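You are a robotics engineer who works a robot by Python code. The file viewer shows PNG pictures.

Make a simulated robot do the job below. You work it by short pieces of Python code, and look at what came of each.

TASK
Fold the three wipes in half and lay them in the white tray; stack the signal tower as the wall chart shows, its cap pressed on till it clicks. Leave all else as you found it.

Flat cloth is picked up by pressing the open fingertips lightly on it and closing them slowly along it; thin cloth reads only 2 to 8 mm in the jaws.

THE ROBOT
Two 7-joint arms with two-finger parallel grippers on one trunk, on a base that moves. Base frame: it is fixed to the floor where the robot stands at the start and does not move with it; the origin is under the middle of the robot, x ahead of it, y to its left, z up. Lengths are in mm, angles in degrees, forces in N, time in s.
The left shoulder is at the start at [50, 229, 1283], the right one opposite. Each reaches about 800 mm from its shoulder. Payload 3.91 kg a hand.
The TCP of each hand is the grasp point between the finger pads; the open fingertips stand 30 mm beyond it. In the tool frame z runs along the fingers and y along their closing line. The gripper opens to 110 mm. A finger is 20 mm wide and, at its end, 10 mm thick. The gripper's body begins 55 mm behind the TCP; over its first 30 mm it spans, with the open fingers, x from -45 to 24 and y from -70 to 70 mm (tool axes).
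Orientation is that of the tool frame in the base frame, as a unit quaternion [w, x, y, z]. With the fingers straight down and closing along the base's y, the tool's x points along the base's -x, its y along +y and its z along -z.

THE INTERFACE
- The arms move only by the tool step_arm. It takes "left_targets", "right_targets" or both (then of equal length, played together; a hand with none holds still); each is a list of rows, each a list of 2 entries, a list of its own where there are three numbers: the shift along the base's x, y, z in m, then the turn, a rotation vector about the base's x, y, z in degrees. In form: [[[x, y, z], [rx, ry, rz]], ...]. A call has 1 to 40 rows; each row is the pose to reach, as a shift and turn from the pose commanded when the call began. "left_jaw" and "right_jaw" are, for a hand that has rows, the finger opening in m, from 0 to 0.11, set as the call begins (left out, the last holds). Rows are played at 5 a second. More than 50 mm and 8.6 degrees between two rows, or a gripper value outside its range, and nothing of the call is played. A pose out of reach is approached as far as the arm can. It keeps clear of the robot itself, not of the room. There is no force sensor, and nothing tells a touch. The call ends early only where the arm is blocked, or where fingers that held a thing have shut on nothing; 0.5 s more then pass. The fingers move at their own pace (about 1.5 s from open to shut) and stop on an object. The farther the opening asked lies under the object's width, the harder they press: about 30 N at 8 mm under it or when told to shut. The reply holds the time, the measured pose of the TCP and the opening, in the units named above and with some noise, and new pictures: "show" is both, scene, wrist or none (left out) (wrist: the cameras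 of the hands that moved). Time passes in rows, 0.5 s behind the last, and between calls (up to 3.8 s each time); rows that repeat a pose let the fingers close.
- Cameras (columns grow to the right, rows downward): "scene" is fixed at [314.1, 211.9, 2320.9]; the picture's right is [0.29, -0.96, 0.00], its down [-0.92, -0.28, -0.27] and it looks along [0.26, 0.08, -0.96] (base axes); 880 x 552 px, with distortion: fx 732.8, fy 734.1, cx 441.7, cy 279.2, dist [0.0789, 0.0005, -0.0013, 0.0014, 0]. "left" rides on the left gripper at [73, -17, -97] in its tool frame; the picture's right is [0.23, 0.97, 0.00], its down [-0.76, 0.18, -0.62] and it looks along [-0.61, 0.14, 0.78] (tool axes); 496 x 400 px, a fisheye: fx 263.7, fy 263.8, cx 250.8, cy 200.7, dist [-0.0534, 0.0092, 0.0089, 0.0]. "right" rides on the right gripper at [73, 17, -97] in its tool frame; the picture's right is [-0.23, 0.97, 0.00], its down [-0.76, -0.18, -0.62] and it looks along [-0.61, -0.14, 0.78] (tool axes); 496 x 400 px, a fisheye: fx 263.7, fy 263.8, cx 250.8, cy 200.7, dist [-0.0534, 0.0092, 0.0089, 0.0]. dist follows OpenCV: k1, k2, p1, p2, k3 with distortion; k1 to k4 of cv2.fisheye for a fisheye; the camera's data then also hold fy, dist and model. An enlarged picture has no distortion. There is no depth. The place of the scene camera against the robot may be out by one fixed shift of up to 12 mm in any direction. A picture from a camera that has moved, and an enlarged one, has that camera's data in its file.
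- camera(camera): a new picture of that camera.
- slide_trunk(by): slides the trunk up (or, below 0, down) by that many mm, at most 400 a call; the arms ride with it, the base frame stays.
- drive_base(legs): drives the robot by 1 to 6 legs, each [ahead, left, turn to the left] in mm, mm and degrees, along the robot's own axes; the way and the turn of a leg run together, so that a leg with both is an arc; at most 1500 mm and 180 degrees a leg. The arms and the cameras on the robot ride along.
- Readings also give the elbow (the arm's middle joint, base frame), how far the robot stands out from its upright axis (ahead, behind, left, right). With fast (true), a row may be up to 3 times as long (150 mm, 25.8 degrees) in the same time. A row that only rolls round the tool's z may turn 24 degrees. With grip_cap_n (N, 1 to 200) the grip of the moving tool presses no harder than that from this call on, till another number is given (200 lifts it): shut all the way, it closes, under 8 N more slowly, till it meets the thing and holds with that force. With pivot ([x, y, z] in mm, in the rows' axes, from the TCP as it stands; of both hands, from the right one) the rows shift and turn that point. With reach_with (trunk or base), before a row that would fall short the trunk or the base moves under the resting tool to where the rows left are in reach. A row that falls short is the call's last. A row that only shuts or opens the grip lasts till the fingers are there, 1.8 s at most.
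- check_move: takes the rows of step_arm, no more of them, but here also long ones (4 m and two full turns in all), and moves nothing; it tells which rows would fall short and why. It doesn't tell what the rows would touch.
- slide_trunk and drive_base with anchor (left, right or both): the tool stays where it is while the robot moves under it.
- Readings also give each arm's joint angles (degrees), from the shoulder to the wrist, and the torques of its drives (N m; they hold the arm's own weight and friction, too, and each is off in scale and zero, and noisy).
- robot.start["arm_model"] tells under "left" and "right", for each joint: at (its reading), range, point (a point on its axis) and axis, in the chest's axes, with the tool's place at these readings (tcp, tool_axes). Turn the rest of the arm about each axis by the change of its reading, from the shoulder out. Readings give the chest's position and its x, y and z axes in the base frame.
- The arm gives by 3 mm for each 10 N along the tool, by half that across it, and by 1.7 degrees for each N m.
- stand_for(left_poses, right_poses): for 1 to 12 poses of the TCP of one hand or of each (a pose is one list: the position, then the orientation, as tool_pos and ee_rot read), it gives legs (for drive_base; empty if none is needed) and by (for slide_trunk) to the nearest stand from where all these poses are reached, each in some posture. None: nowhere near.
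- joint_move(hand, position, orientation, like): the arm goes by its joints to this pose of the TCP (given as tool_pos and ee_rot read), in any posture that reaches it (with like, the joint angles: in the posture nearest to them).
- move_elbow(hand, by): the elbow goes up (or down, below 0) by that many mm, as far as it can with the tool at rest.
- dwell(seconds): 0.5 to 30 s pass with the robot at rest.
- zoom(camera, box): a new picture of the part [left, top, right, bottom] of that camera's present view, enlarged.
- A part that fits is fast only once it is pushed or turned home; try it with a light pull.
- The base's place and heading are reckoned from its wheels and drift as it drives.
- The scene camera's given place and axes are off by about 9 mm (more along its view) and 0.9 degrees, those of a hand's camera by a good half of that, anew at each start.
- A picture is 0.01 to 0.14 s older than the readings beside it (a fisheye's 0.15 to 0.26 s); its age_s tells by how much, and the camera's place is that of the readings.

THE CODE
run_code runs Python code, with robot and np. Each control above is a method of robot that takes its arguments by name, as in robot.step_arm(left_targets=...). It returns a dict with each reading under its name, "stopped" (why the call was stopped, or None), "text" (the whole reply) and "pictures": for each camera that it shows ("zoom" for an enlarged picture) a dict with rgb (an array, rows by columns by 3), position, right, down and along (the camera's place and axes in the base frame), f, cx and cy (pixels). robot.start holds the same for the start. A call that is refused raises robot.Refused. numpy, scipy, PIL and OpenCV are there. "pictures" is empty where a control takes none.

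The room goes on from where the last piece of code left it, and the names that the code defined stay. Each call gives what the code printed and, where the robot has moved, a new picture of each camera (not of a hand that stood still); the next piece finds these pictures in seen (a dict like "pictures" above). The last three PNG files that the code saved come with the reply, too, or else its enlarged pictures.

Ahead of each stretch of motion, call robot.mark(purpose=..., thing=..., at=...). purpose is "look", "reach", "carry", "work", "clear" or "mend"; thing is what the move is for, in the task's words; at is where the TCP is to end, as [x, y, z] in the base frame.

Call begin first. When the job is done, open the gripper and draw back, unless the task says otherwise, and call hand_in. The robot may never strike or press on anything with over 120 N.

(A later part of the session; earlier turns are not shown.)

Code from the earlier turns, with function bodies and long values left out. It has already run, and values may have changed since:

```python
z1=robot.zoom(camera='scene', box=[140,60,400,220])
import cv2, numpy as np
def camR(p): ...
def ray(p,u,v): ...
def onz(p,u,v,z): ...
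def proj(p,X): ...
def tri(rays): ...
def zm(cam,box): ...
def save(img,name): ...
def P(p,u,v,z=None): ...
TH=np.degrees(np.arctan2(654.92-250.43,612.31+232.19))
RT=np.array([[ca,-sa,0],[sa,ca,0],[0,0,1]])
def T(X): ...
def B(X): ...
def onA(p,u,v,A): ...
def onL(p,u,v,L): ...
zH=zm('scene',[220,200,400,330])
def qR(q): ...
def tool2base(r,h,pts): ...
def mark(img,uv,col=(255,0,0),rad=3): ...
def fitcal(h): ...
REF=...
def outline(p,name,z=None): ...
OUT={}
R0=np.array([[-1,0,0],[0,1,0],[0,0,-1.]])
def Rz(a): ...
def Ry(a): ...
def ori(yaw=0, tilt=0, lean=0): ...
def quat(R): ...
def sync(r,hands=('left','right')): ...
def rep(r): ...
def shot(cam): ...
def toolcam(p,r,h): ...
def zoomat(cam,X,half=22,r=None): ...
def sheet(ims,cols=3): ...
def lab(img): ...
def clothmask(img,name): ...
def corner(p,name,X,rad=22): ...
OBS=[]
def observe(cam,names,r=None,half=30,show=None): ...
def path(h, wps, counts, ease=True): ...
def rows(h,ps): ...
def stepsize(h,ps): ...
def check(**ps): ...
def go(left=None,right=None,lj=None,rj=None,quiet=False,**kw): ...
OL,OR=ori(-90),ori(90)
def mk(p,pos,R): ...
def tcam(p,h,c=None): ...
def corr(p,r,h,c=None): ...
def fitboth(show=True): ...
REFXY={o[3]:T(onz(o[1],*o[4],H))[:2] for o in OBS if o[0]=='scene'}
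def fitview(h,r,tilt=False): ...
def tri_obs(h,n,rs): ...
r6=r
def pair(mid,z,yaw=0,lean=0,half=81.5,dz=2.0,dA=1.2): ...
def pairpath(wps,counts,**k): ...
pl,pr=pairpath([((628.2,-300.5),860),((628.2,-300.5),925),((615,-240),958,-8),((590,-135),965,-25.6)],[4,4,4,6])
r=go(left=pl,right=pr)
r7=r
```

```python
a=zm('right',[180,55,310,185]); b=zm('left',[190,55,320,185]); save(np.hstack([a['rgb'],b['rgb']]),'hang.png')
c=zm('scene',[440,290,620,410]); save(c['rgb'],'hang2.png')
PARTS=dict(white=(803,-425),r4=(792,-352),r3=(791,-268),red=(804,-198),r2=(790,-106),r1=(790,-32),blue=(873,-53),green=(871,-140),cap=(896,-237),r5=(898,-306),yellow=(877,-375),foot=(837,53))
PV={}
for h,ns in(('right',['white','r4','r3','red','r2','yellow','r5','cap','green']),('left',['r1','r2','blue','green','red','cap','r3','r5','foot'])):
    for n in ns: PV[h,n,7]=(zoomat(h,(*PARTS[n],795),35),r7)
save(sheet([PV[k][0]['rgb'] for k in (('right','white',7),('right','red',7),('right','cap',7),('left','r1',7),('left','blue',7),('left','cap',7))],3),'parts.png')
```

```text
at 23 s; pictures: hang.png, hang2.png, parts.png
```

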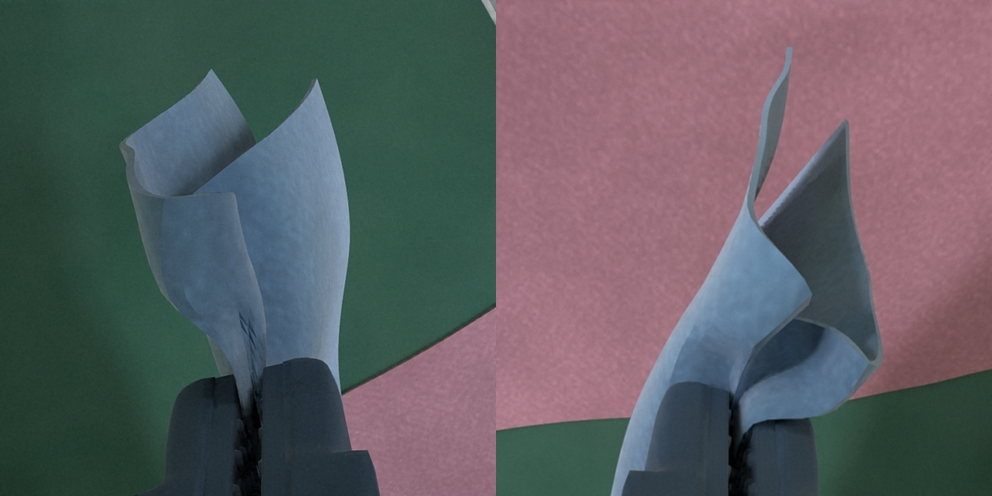

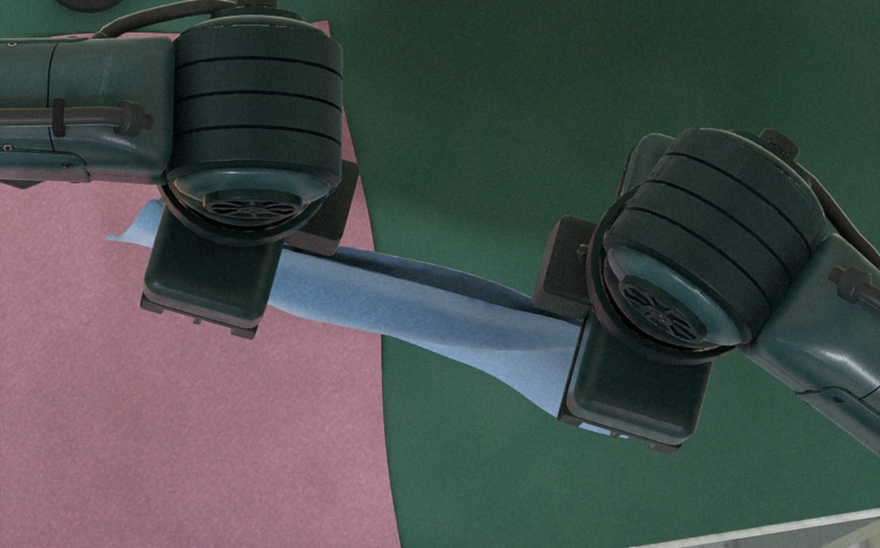

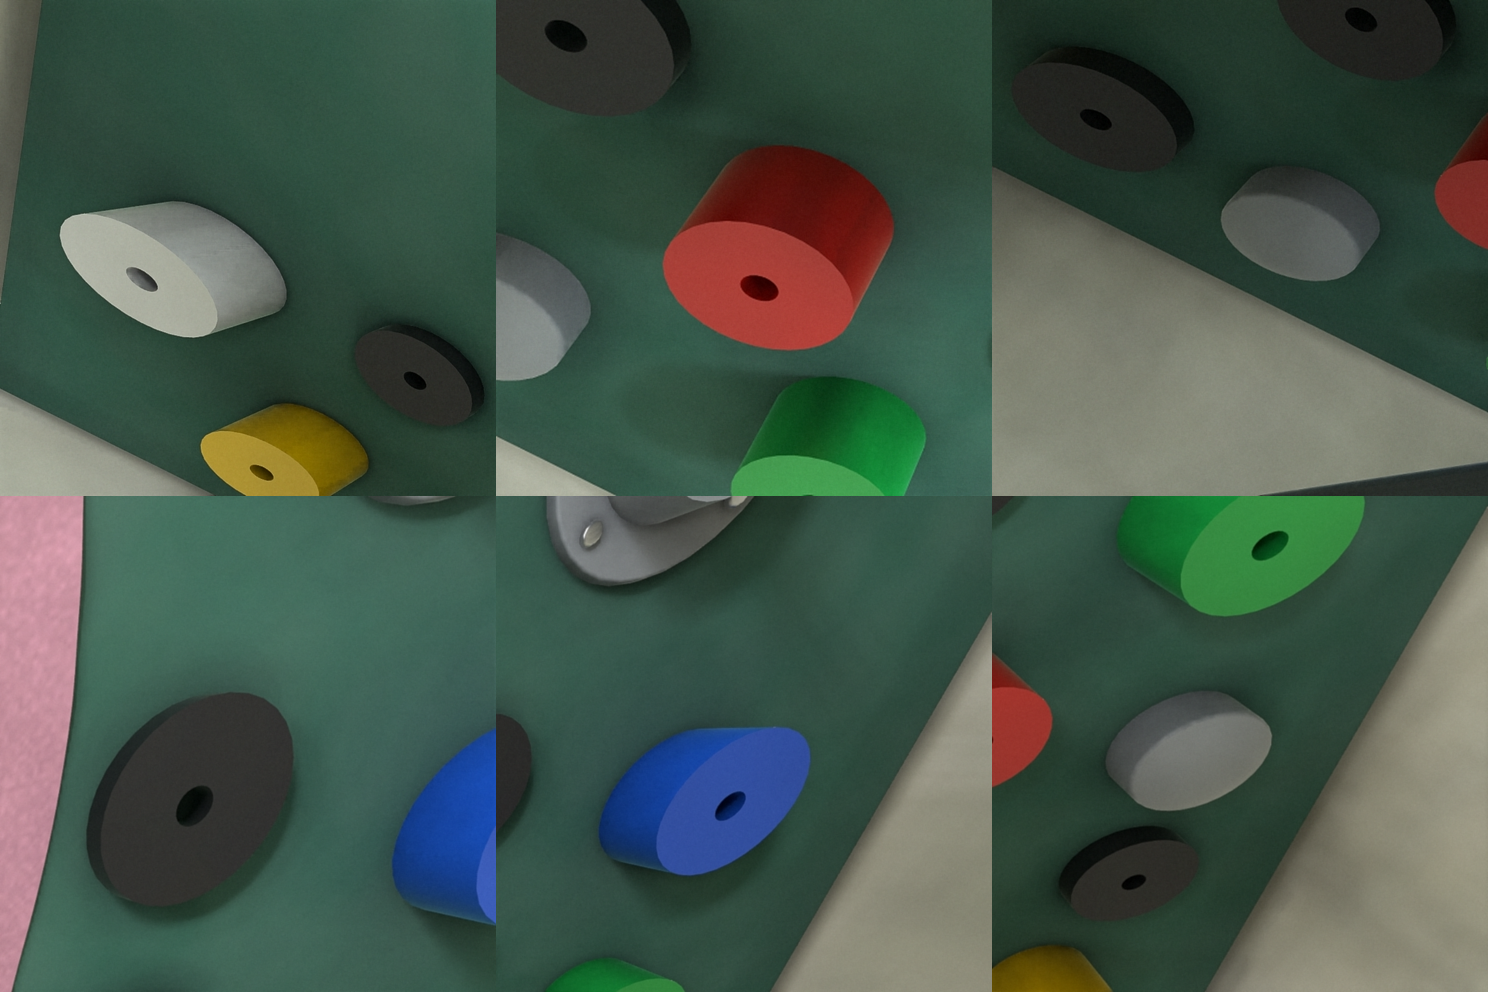

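```python
def leg(p0,h0,p1,h1):
    D=B([p1[0]-p0[0],p1[1]-p0[1],0]); th=np.radians(h1-h0)
    v=Rz(-(h0+(h1-h0)/2))@D*(1 if abs(th)<1e-6 else (th/2)/np.sin(th/2))
    return [float(v[0]),float(v[1]),float(h1-h0)]
robot.mark(purpose='carry',thing='blue wipe',at=B([860,277,960]).round().tolist())
legs=[leg((248,38),-0.1,(221,125),TH),leg((221,125),TH,(244,215),TH)]; print(legs)
r=robot.drive_base(legs=legs); sync(r); rep(r); r8=r
```

```text
[[-46.05263393962001, 79.48343317915662, 25.69301365470117], [23.000000000000007, 90.0, 0.0]]
t 25.8 stopped None base [127.7, 293.3, 26.0] chest [ 243.  213. 1283.] out [440.0, 300.0, 420.0, 430.0]
  left [624.8 287.5 967.1] err [0. 0. 0.] [0. 0. 0.] w 2.7 elbow [ 533.  573. 1137.] q [58.0, 28.0, -77.0, 109.0, 62.0, -96.0, -14.0] tq [11.79, -0.21, 4.71, 1.99, -0.11, -0.06, 0.01]
  right [628.  124.  963.1] err [0. 0. 0.] [0. 0. 0.] w 2.7 elbow [ 514. -152. 1110.] q [50.0, 30.0, -68.0, 110.0, 57.0, -100.0, -20.0] tq [10.43, 0.47, 5.14, 2.95, 0.03, -0.16, -0.08]
at 26 s; pictures: scene, right, left
```

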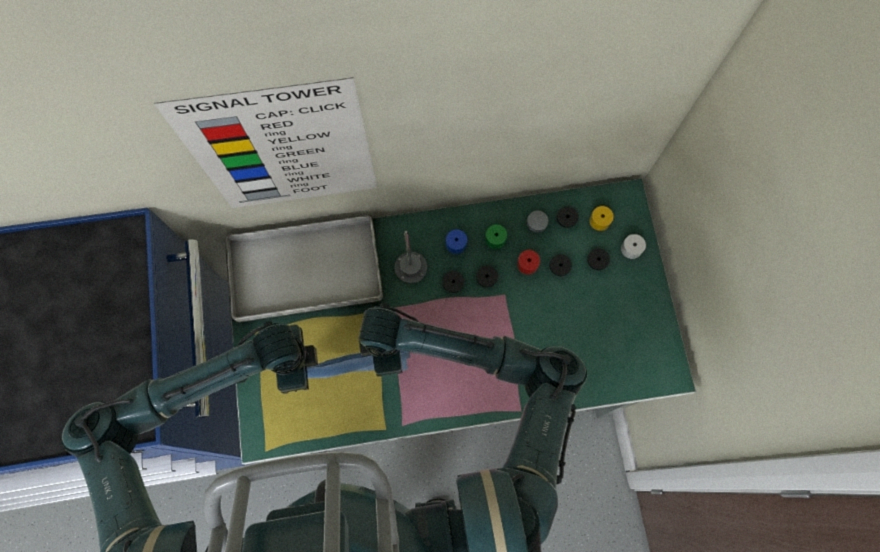

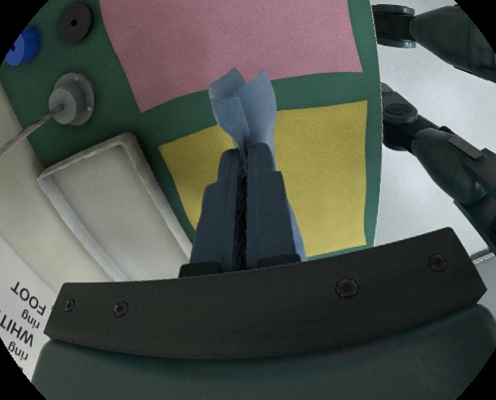

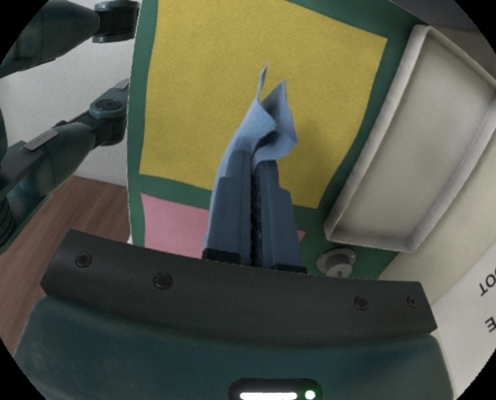

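```python
ims=observe('left',['yFL','yFR','yNR','pNL'])+observe('right',['pFL','pNL','yNR','yNL','yFR'])
save(sheet(ims,5),'c.png')
for h in('left','right'): fitview(h,r8)
tl=zm('left',[310,10,496,280]); trr=zm('right',[20,110,200,290]); 
save(np.hstack([cv2.resize(tl['rgb'],None,fx=1.6,fy=1.6,interpolation=cv2.INTER_CUBIC),cv2.resize(trr['rgb'],None,fx=1.6,fy=1.6,interpolation=cv2.INTER_CUBIC)]),'tray.png')
a=zm('left',[315,195,395,275]); b=zm('left',[375,200,455,280]); c=zm('left',[385,5,465,85]); d=zm('right',[90,115,170,195]); e=zm('right',[20,140,100,220]); f=zm('right',[0,60,110,170])
TZ=dict(lNR=a,lFR=b,lNL=c,rNR=d,rFR=e,rpost=f)
save(sheet([x['rgb'] for x in TZ.values()],3),'tray2.png')
```

```text
left yFL [750.9 403.4 783. ]
left yFR [752.3 154.4 783. ]
left yNR [500.4 155.1 783. ]
left pNL [502.4 122.5 783. ]
right pFL [752.  113.6 783. ]
right pNL [503.  121.8 783. ]
right yNR [500.2 155.2 783. ]
right yNL [493.1 401.9 783. ]
right yFR [749.7 159.8 783. ]
left ['yFL', 'yFR', 'yNR', 'pNL'] dA,dL,z,yaw [ -7.6    4.03 783.49  -0.71] res [-0.2 -0.1  0.4 -0.1 -0.1 -0.7 -0.1  0.9]
right ['pFL', 'pNL', 'yNR', 'yNL', 'yFR'] dA,dL,z,yaw [ -9.76   6.5  781.52   0.64] res [-0.   0.1  0.   0.3  0.  -0.3 -0.1  0.   0.  -0.2]
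at 26 s; pictures: c.png, tray.png, tray2.png
```

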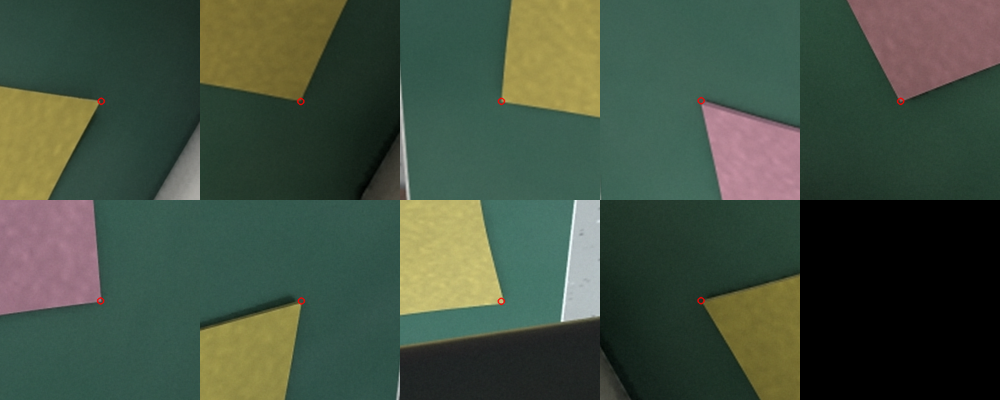

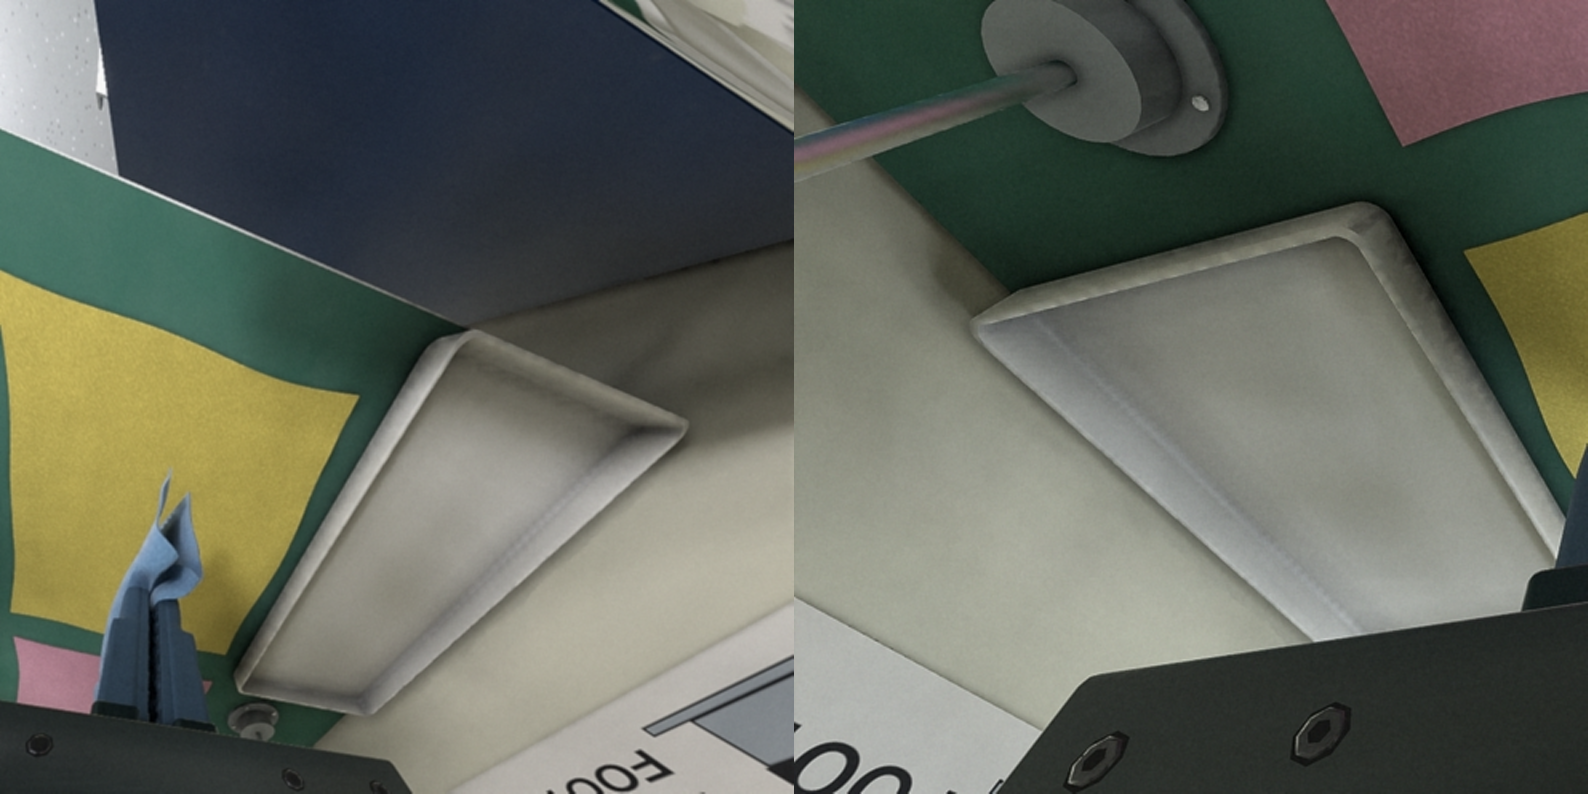

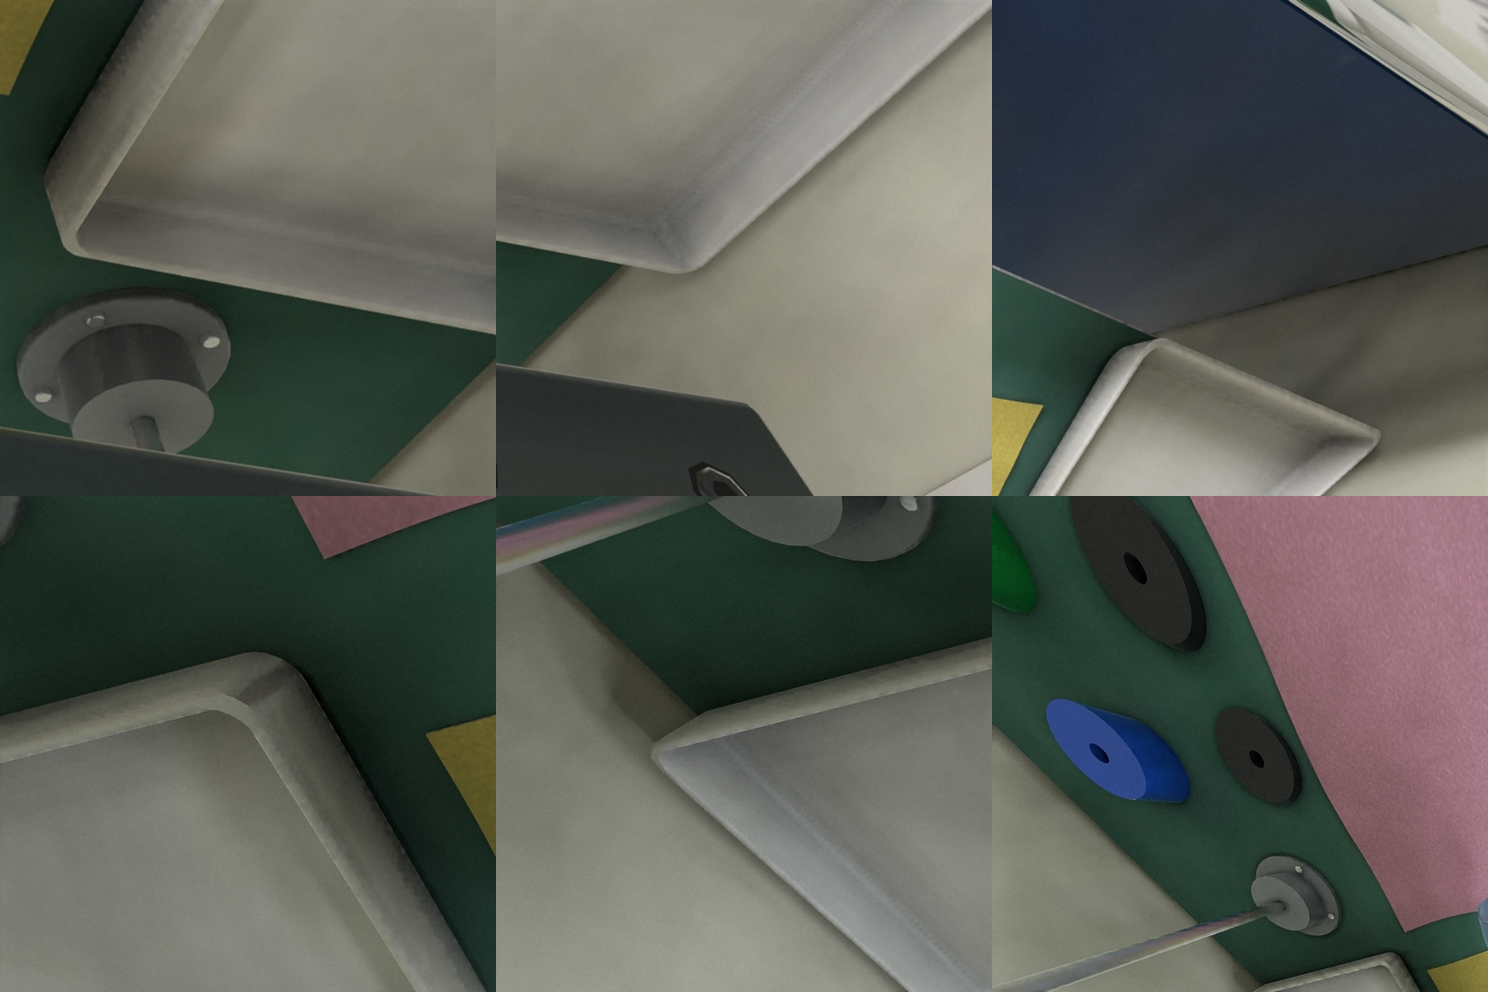

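```python
C={k:corr(v,r8,'left' if k[0]=='l' else 'right') for k,v in TZ.items()}
OFF=np.array([-8.5,5,0])
def sray(p,u,v):
    o,d=ray(p,u,v); return o+B(OFF),d
for n,rs in dict(NR=[ray(C['lNR'],75,247),ray(C['rNR'],243,215),sray(zH,736,407)],FR=[ray(C['lFR'],196,268),ray(C['rFR'],159,259),sray(zH,691,73)],NL=[ray(C['lNL'],162,342),sray(zH,117,496)],FL=[ray(C['lNL'],385,436),sray(zH,91,156)],postbase=[ray(C['lNR'],143,423),ray(C['rpost'],285,410),sray(REF['foot'],408,337)]).items():
    X,e=tri(rs); print(n,T(X),e)
print('outer bottom NR',T(onz(C['rNR'],290,163,781)),T(onz(C['lNR'],45,180,782)),'NL',T(onz(C['lNL'],123,350,782)))
print('floor corner FR',T(onz(C['lFR'],160,232,785)),T(onz(C['rFR'],232,243,785)))
print('table rear edge',T(onz(C['rFR'],120,146,781)),T(onz(C['lFR'],80,315,782)))
# wall: chart corners seen from scene and the left camera
ct=corr(tl,r8,'left'); Z1=z1['pictures']['zoom']
X,e=tri([ray(ct,645/1.6,728/1.6),sray(Z1,503,460)]); print('chart foot end',T(X),e)
X,e=tri([ray(corr(trr,r8,'right'),(1040-794)/1.6,728/1.6),sray(Z1,600,464)]); print(T(X),e)
for A in (985,995,1005): print(A,onA(ct,645/1.6,728/1.6,A),onA(Z1,503,460,A+8.5)+OFF)
print('post top', onA(REF['foot'],378,117,846)+OFF, onA(REF['foot'],378,117,849)+OFF)
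```

```text
NR [772.38 131.14 816.1 ] [2.6, 3.1, 2.6]
FR [951.66 131.21 814.53] [1.4, 4.3, 3.3]
NL [772.91 436.53 820.43] [1.2, 1.2]
FL [956.18 437.86 812.55] [1.3, 1.3]
postbase [833.29  58.16 815.42] [0.8, 2.1, 2.0]
outer bottom NR [774.07 134.46 781.  ] [776.96 124.39 782.  ] NL [777.98 438.12 782.  ]
floor corner FR [960.95 120.36 785.  ] [953.05 144.36 785.  ]
table rear edge [963.5  100.19 781.  ] [966.9   51.92 782.  ]
chart foot end [977.45 275.77 934.97] [1.4, 1.4]
[955.37 241.13 925.48] [24.6, 24.6]
985 [985.   272.65 931.82] [985.   279.53 919.2 ]
995 [995.   270.28 928.35] [995.   283.07 896.55]
1005 [1005.    267.91  924.88] [1005.    286.61  873.89]
post top [ 837.5    55.94 1009.58] [ 840.5    55.91 1001.23]
at 26 s; pictures: none, as the robot has not moved
```

```python
for h,uv in(('left',[(85,71),(416,148)]),('right',[(77,156),(422,69)])):
    p=corr(r6['pictures'].get(h,seen[h]),r6,h); print(h,[T(onz(p,*x,783 if h=='left' else 779)).round(1) for x in uv],T(r6[h+'_tool_pos']))
def tipwp(A,L,z,lean,yaw=0):
    return ((A-30*np.sin(np.radians(lean)),L),z+30*np.cos(np.radians(lean)),yaw,lean)
def pair(mid,z,yaw=0,lean=0,half=81.5,dz=1.5,dA=0.5):
    Rm=Rz(yaw); m=np.array([mid[0],mid[1],z],float)
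    def o(y): return RT@Rm@Ry(-lean)@Rz(y)@R0
    return (m+Rm@[-dA,half,dz],o(-90)),(m+Rm@[dA,-half,-dz],o(90))
W1=[tipwp(740,268,940,12),tipwp(870,282,940,30),tipwp(930,282,925,38),tipwp(934,282,890,38)]
W2=[tipwp(905,282,868,37),tipwp(860,282,825,32),tipwp(832,282,798,27),tipwp(820,282,792,25)]
pl,pr=pairpath(W1+W2,[5,5,4,4,3,4,3,2])
check(left=pl,right=pr)
```

```text
left [array([ 523.7, -175.7,  783. ]), array([ 718.8, -177.7,  783. ])] [ 625.62 -219.6   812.1 ]
right [array([ 729.2, -415.7,  779. ]), array([ 529.9, -420.8,  779. ])] [ 630.21 -381.79  808.2 ]
{'left': (np.float64(26.6), np.float64(3.6)), 'right': (np.float64(26.5), np.float64(3.6))}
every row is in reach
at 26 s; pictures: scene
```

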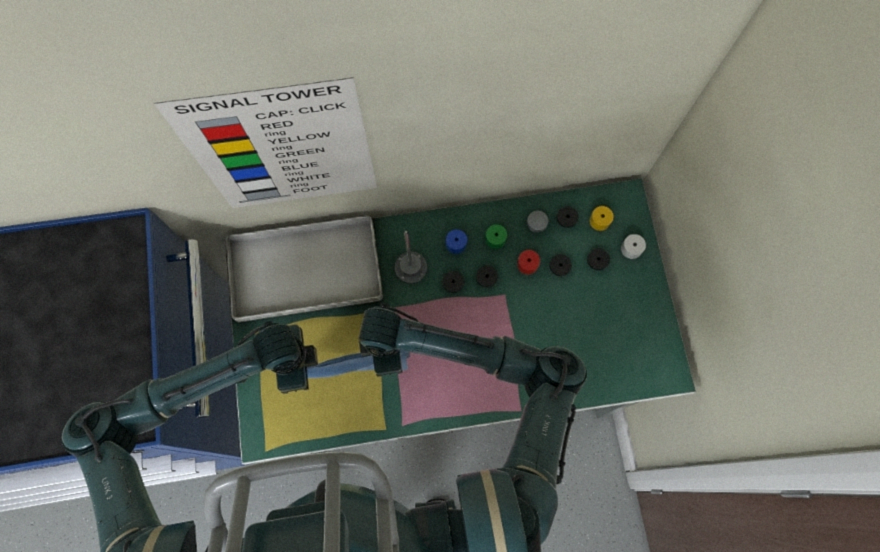

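```python
pl,pr=pairpath([tipwp(740,268,940,12),tipwp(865,282,940,30),tipwp(920,282,915,38)],[5,5,5])
r=go(left=pl,right=pr); r9=r
```

```text
t 29.9 stopped None base [127.6, 293.6, 26.0] chest [ 243.  213. 1282.] out [690.0, 300.0, 400.0, 300.0]
  left [900.6 362.5 940.1] err [-0.5 -1.  -0. ] [ 0.1  0.1 -0.2] w 2.6 elbow [ 552.  545. 1146.] q [61.0, 23.0, -77.0, 66.0, 35.0, -54.0, -37.0] tq [16.23, 2.01, 4.1, 1.13, -0.81, -0.16, -0.03]
  right [902.3 201.1 937.5] err [0.3 0.6 0.4] [0.2 0.1 0.1] w 2.7 elbow [ 569.   -2. 1139.] q [61.0, 1.0, -74.0, 49.0, 27.0, -58.0, -32.0] tq [15.65, -0.49, 4.34, 2.03, -0.56, 0.0, -0.11]
at 30 s; pictures: scene, right, left
```

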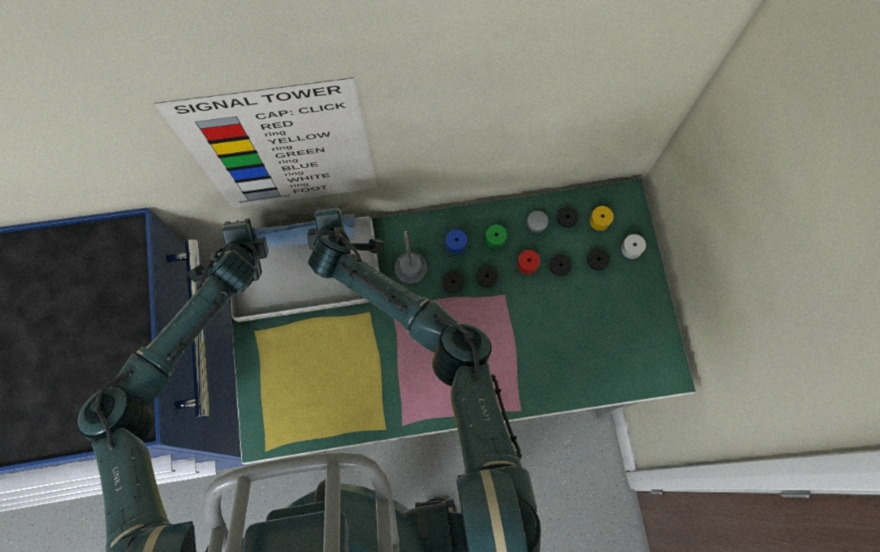

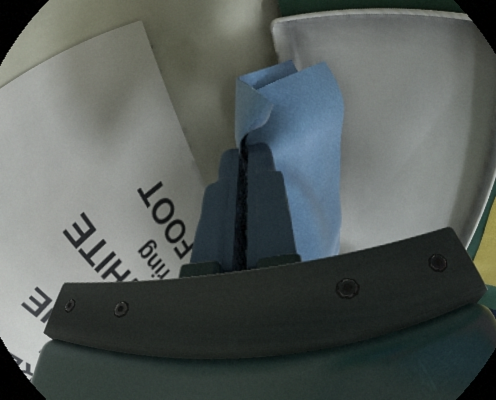

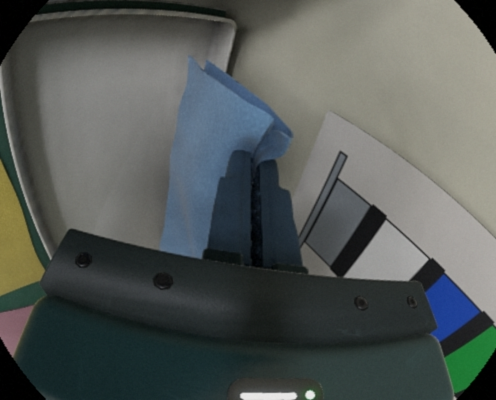

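```python
pL=corr(seen['left'],r9,'left'); pR=corr(seen['right'],r9,'right')
for z in (805,815,825):
    print(z,'L corners',T(onz(pL,190,57,z)).round(),T(onz(pL,208,61,z)).round(),'mid',T(onz(pL,162,245,z)).round(),'R corners',T(onz(pR,325,61,z)).round(),T(onz(pR,292,60,z)).round(),'mid',T(onz(pR,343,100,z)).round(),T(onz(pR,341,250,z)).round())
print('rim far L',T(onz(pL,236,22,815)),'R',T(onz(pR,271,23,814)),'near',T(onz(pL,1,75,815)),T(onz(pR,480,230,814)))
print('chart corner',T(tri([ray(pL,331,111),sray(Z1,305,502)])[0]),T(tri([ray(pR,141,20),sray(Z1,801,431)])[0]))
a=zm('right',[200,20,370,190]); b=zm('left',[140,20,310,190]); save(np.hstack([a['rgb'],b['rgb']]),'hang.png')
save(zm('scene',[170,190,430,340])['rgb'],'top.png')
```

```text
805 L corners [928. 403. 805.] [946. 400. 805.] mid [914. 180. 805.] R corners [919. 171. 805.] [949. 170. 805.] mid [908. 204. 805.] [916. 395. 805.]
815 L corners [923. 405. 815.] [940. 402. 815.] mid [909. 193. 815.] R corners [915. 169. 815.] [943. 168. 815.] mid [904. 201. 815.] [911. 381. 815.]
825 L corners [918. 407. 825.] [934. 404. 825.] mid [905. 206. 825.] R corners [911. 167. 825.] [937. 166. 825.] mid [901. 197. 825.] [907. 368. 825.]
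rim far L [958.27 439.73 815.  ] R [955.39 134.24 814.  ] near [778.32 407.39 815.  ] [768.64 292.69 814.  ]
chart corner [976.82 398.75 916.7 ] [982.67 103.64 906.51]
at 31 s; pictures: hang.png, top.png
```

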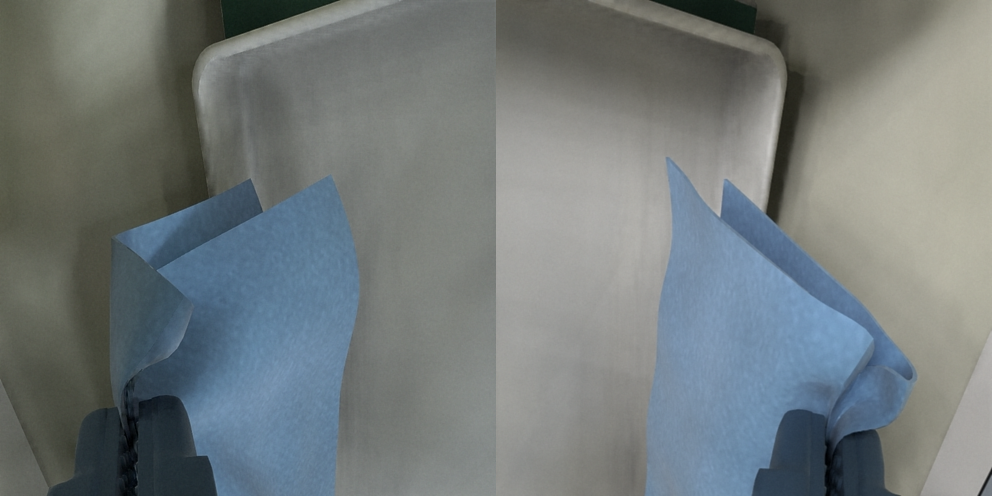

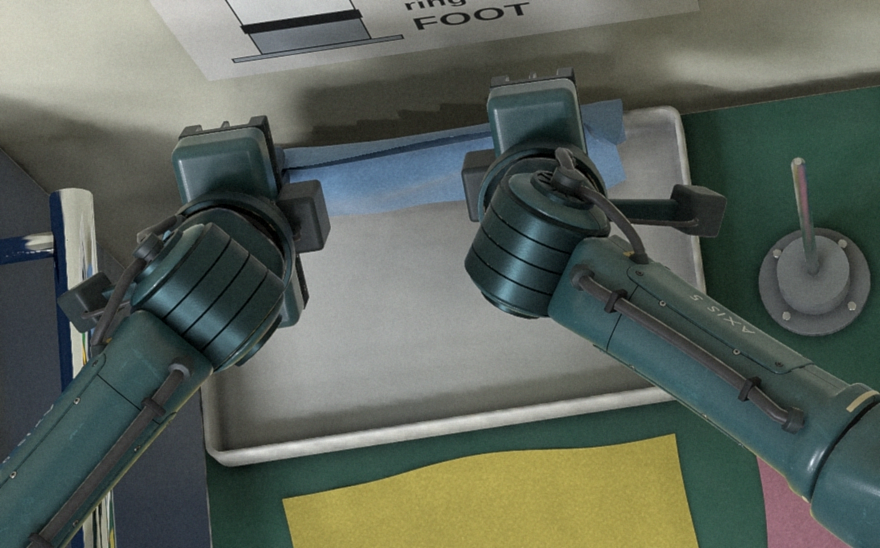

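```python
robot.mark(purpose='carry',thing='blue wipe',at=B([808,283,820]).round().tolist())
W=[tipwp(925,283,900,38),tipwp(934,283,887,38),tipwp(912,283,871,36),tipwp(878,283,843,32),tipwp(843,283,812,27),tipwp(819,283,793,23)]
pl,pr=pairpath(W,[2,2,3,3,3,4])
check(left=pl,right=pr)
r=go(left=pl,right=pr); r10=r
save(zm('scene',[170,190,430,340])['rgb'],'top.png')
```

```text
{'left': (np.float64(15.9), np.float64(1.7)), 'right': (np.float64(15.9), np.float64(1.7))}
every row is in reach
t 34.7 stopped None base [127.6, 293.7, 26.0] chest [ 243.  213. 1282.] out [600.0, 300.0, 410.0, 300.0]
  left [805.8 363.9 822. ] err [-1.  -0.6 -0.1] [-0.3 -0.   0.2] w 2.6 elbow [ 521.  551. 1104.] q [52.0, 24.0, -80.0, 67.0, 40.0, -56.0, -36.0] tq [13.93, 2.12, 3.46, 0.42, -0.57, -0.39, -0.06]
  right [808.3 201.9 819.2] err [0.6 0.4 0.1] [0.2 0.1 0.4] w 2.7 elbow [ 537.   -6. 1089.] q [51.0, 2.0, -76.0, 50.0, 32.0, -60.0, -33.0] tq [13.15, -0.93, 3.66, 2.29, -0.52, -0.31, -0.06]
at 35 s; pictures: scene, right, left, top.png
```

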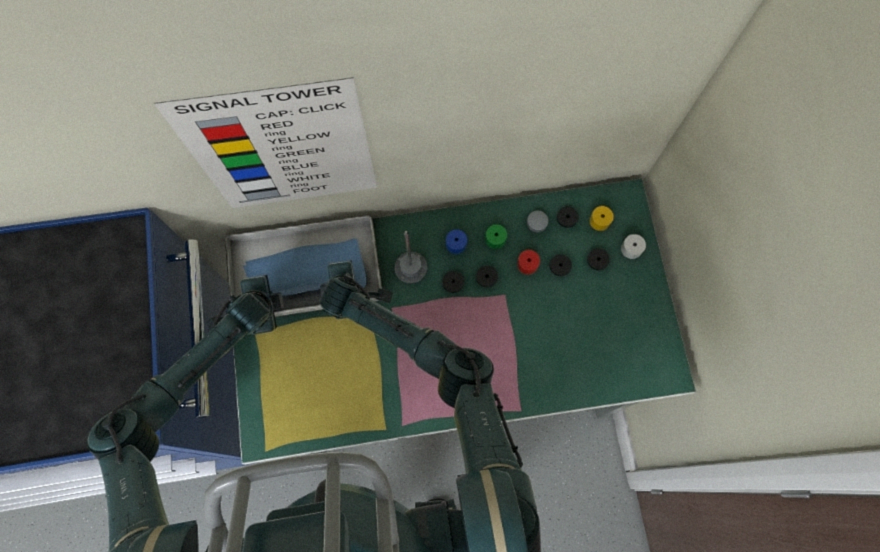

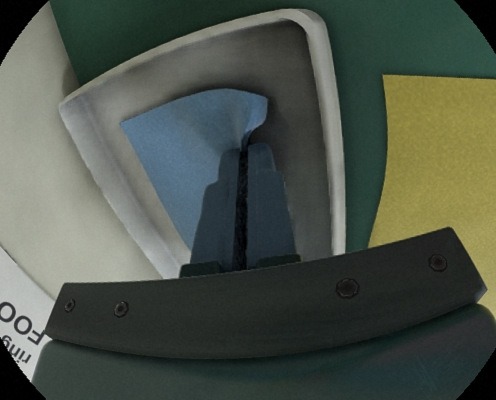

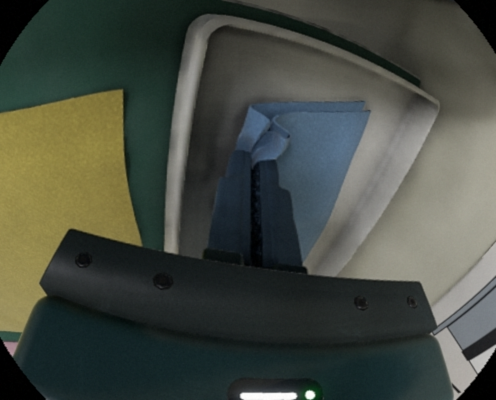

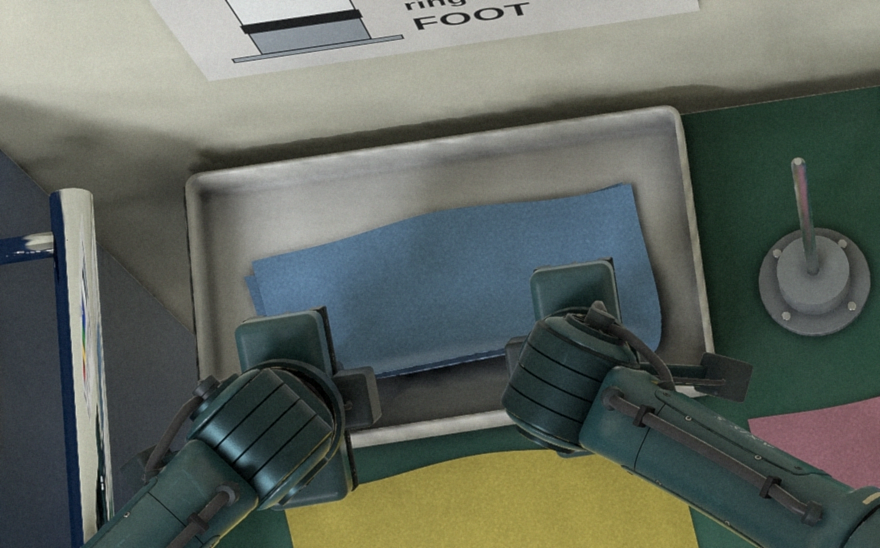

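```python
robot.mark(purpose='clear',thing='blue wipe',at=B([760,283,890]).round().tolist())
W=[tipwp(820,283,794,23),tipwp(820,283,795,23),tipwp(810,283,822,23),tipwp(780,283,862,18)]
pl,pr=pairpath(W,[1,2,3,3])
r=go(left=pl,right=pr,lj=24,rj=24); r11=r
save(zm('scene',[170,190,430,340])['rgb'],'top.png')
```

```text
t 37.0 stopped None base [127.6, 293.7, 26.0] chest [ 243.  213. 1284.] out [570.0, 300.0, 440.0, 330.0]
  left [769.9 364.5 892.1] err [-0.3 -0.   0.1] [ 0.1 -0.   0.1] w 23.6 elbow [ 519.  589. 1130.] q [55.0, 31.0, -78.0, 85.0, 46.0, -71.0, -33.0] tq [13.98, 0.08, 4.11, 2.05, -0.4, 0.07, -0.02]
  right [771.2 201.7 889.5] err [-0.   0.2  0.5] [ 0.2 -0.1 -0.2] w 23.6 elbow [ 545.  -47. 1104.] q [53.0, 10.0, -75.0, 72.0, 38.0, -77.0, -28.0] tq [13.02, -2.33, 4.91, 3.13, -0.16, 0.16, -0.12]
at 37 s; pictures: scene, right, left, top.png
```

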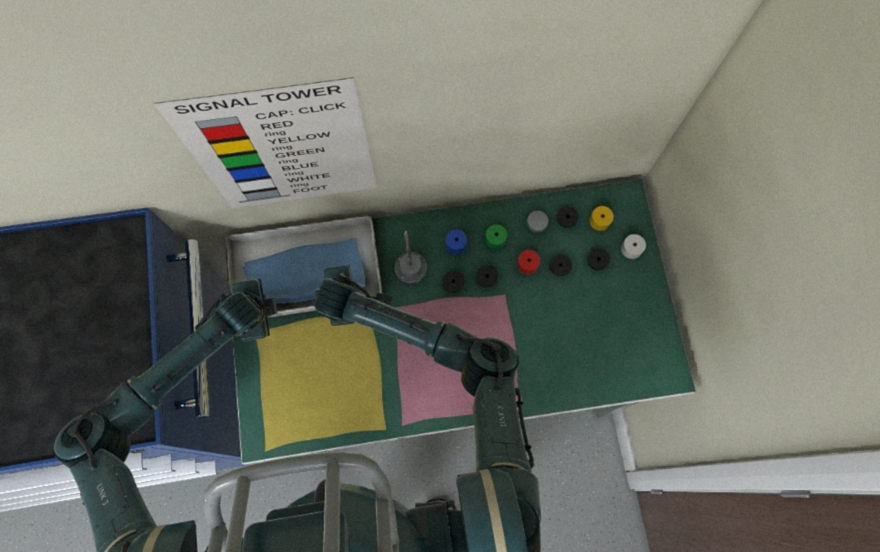

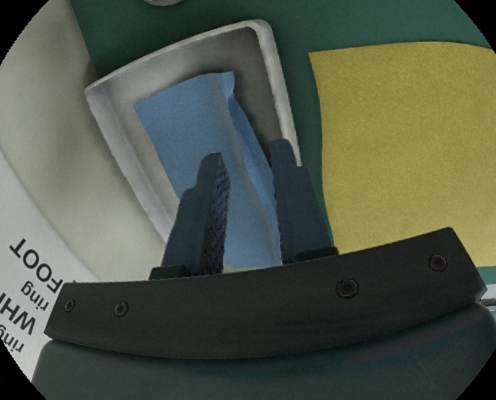

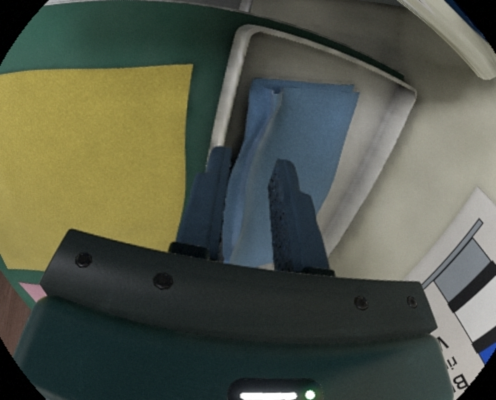

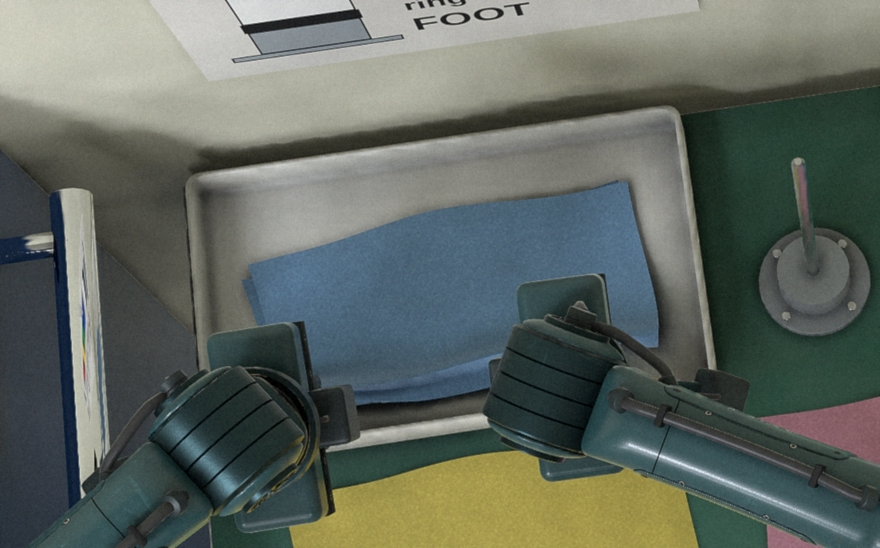

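```python
a=zm('right',[150,50,310,210]); b=zm('left',[200,60,360,220]); save(np.hstack([cv2.resize(x['rgb'],None,fx=1.5,fy=1.5,interpolation=cv2.INTER_CUBIC) for x in(a,b)]),'lay.png')
pL=corr(seen['left'],r11,'left'); pR=corr(seen['right'],r11,'right')
print([T(onz(pL,*x,786)).round() for x in((254,79),(354,84),(358,93),(281,92),(224,215),(322,200))])
print([T(onz(pR,*x,784)).round() for x in((234,72),(134,103),(272,175),(175,185))])
```

```text
[array([798., 399., 786.]), array([895., 417., 786.]), array([904., 409., 786.]), array([824., 392., 786.]), array([801., 256., 786.]), array([919., 274., 786.])]
[array([809., 167., 784.]), array([921., 171., 784.]), array([800., 264., 784.]), array([915., 274., 784.])]
at 37 s; pictures: lay.png
```

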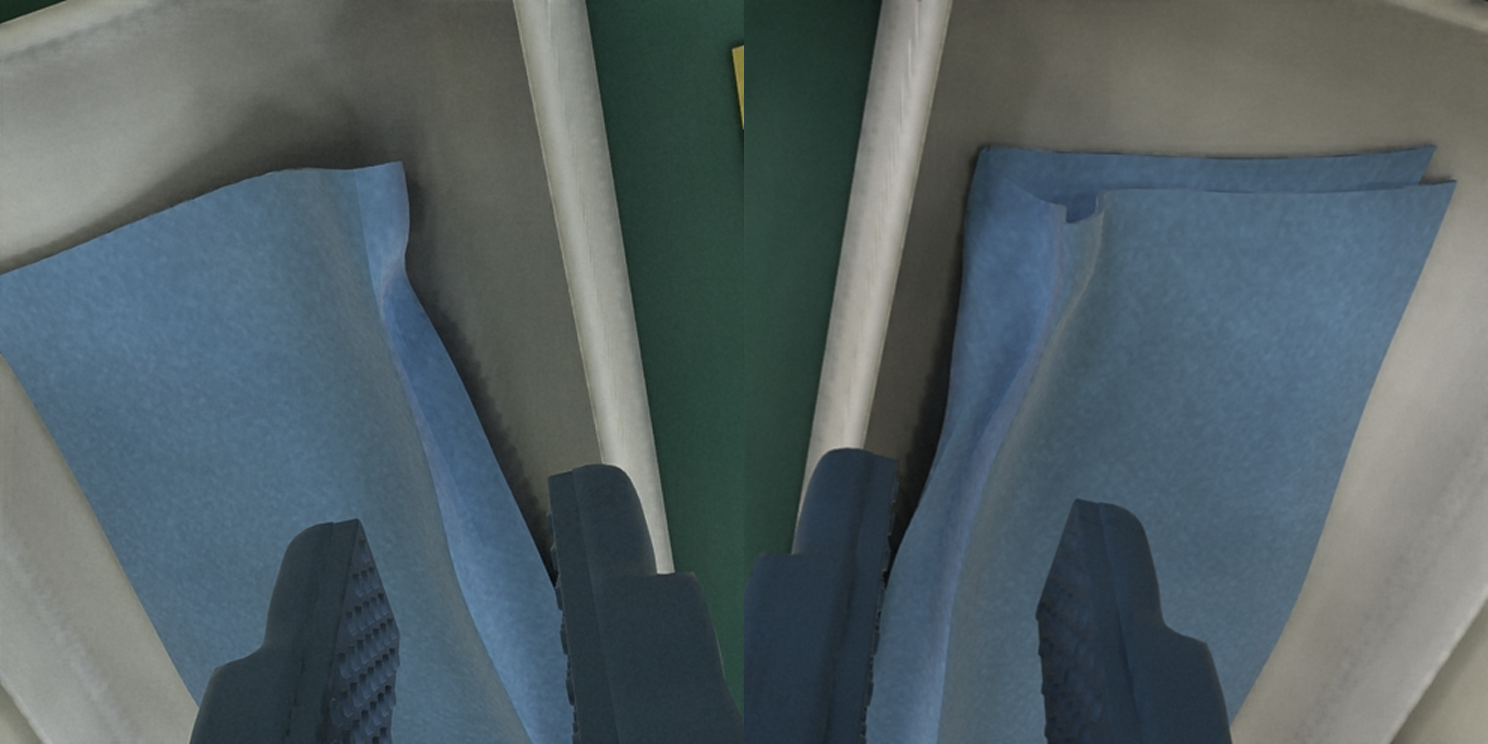

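```python
robot.mark(purpose='reach',thing='yellow wipe',at=B([627,279,810]).round().tolist())
pl,pr=pairpath([((690,280),880,0,8),((627,279),842,0,0)],[4,5],half=88,dz=1.5,dA=0)
r=go(left=pl,right=pr,lj=42,rj=42); r12=r
ims=observe('left',['yNL','yFL'])+observe('right',['yNR','yFR','pNL','pFL'])
save(sheet(ims,6),'c.png')
def midline(h,r,name):
    ob=[o for o in OBS if o[0]==h and o[2] is r]; x=fitview(h,r)
    c0=np.mean([REFXY[o[3]] for o in ob],0)
    o=(OUT[name][:,:2]-c0)@Rz(x[3])[:2,:2].T+c0+x[:2]
    p=T(r[h+'_tool_pos']); s=o[abs(o[:,1]-p[1])<35]; m=s[:,0].mean()
    far,near=s[s[:,0]>m][:,0].mean(),s[s[:,0]<m][:,0].mean()
    e=o[abs(o[:,0]-(far+near)/2)<10][:,1]
    print('  ',h,'hand',p.round(1),'near/far/mid',round(near,1),round(far,1),round((near+far)/2,1),'sides',e.min().round(1),e.max().round(1),'z',x[2].round(1))
for h in('left','right'): midline(h,r12,'yellow')
save(zm('scene',[200,200,400,340])['rgb'],'top.png')
```

```text
t 39.3 stopped None base [127.6, 293.7, 26.0] chest [ 243.  213. 1283.] out [440.0, 300.0, 470.0, 360.0]
  left [626.8 367.1 843.9] err [-0.2  0.1  0.4] [-0.1 -0.1 -0. ] w 41.7 elbow [ 479.  619. 1109.] q [47.0, 38.0, -81.0, 100.0, 53.0, -78.0, -27.0] tq [10.89, 0.81, 3.62, 2.93, -0.22, -0.13, 0.0]
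  right [626.7 191.2 840.7] err [-0.3  0.2  0.2] [ 0.2 -0.  -0. ] w 41.7 elbow [ 501.  -80. 1061.] q [42.0, 16.0, -76.0, 88.0, 45.0, -87.0, -22.0] tq [11.03, -1.5, 4.61, 4.32, 0.1, -0.12, -0.07]
left yNL [497.4 403.4 783. ]
left yFL [748.9 401.7 783. ]
right yNR [498.8 156.9 783. ]
right yFR [745.6 160.9 783. ]
right pNL [501.8 123.8 783. ]
right pFL [747.7 115.5 783. ]
left ['yNL', 'yFL'] dA,dL,z,yaw [ -7.24   2.89 783.12  -0.94] res [0. 0. 0. 0.]
   left hand [626.8 367.1 843.9] near/far/mid 542.7 708.6 625.6 sides 147.4 400.2 z 783.1
right ['yNR', 'yFR', 'pNL', 'pFL'] dA,dL,z,yaw [-11.75   8.31 780.42   0.53] res [-0.2 -0.2  0.1 -0.3  0.1  0.2 -0.1  0.3]
   right hand [626.7 191.2 840.7] near/far/mid 526.4 727.6 627.0 sides 153.0 404.8 z 780.4
at 39 s; pictures: scene, right, left, c.png, top.png
```

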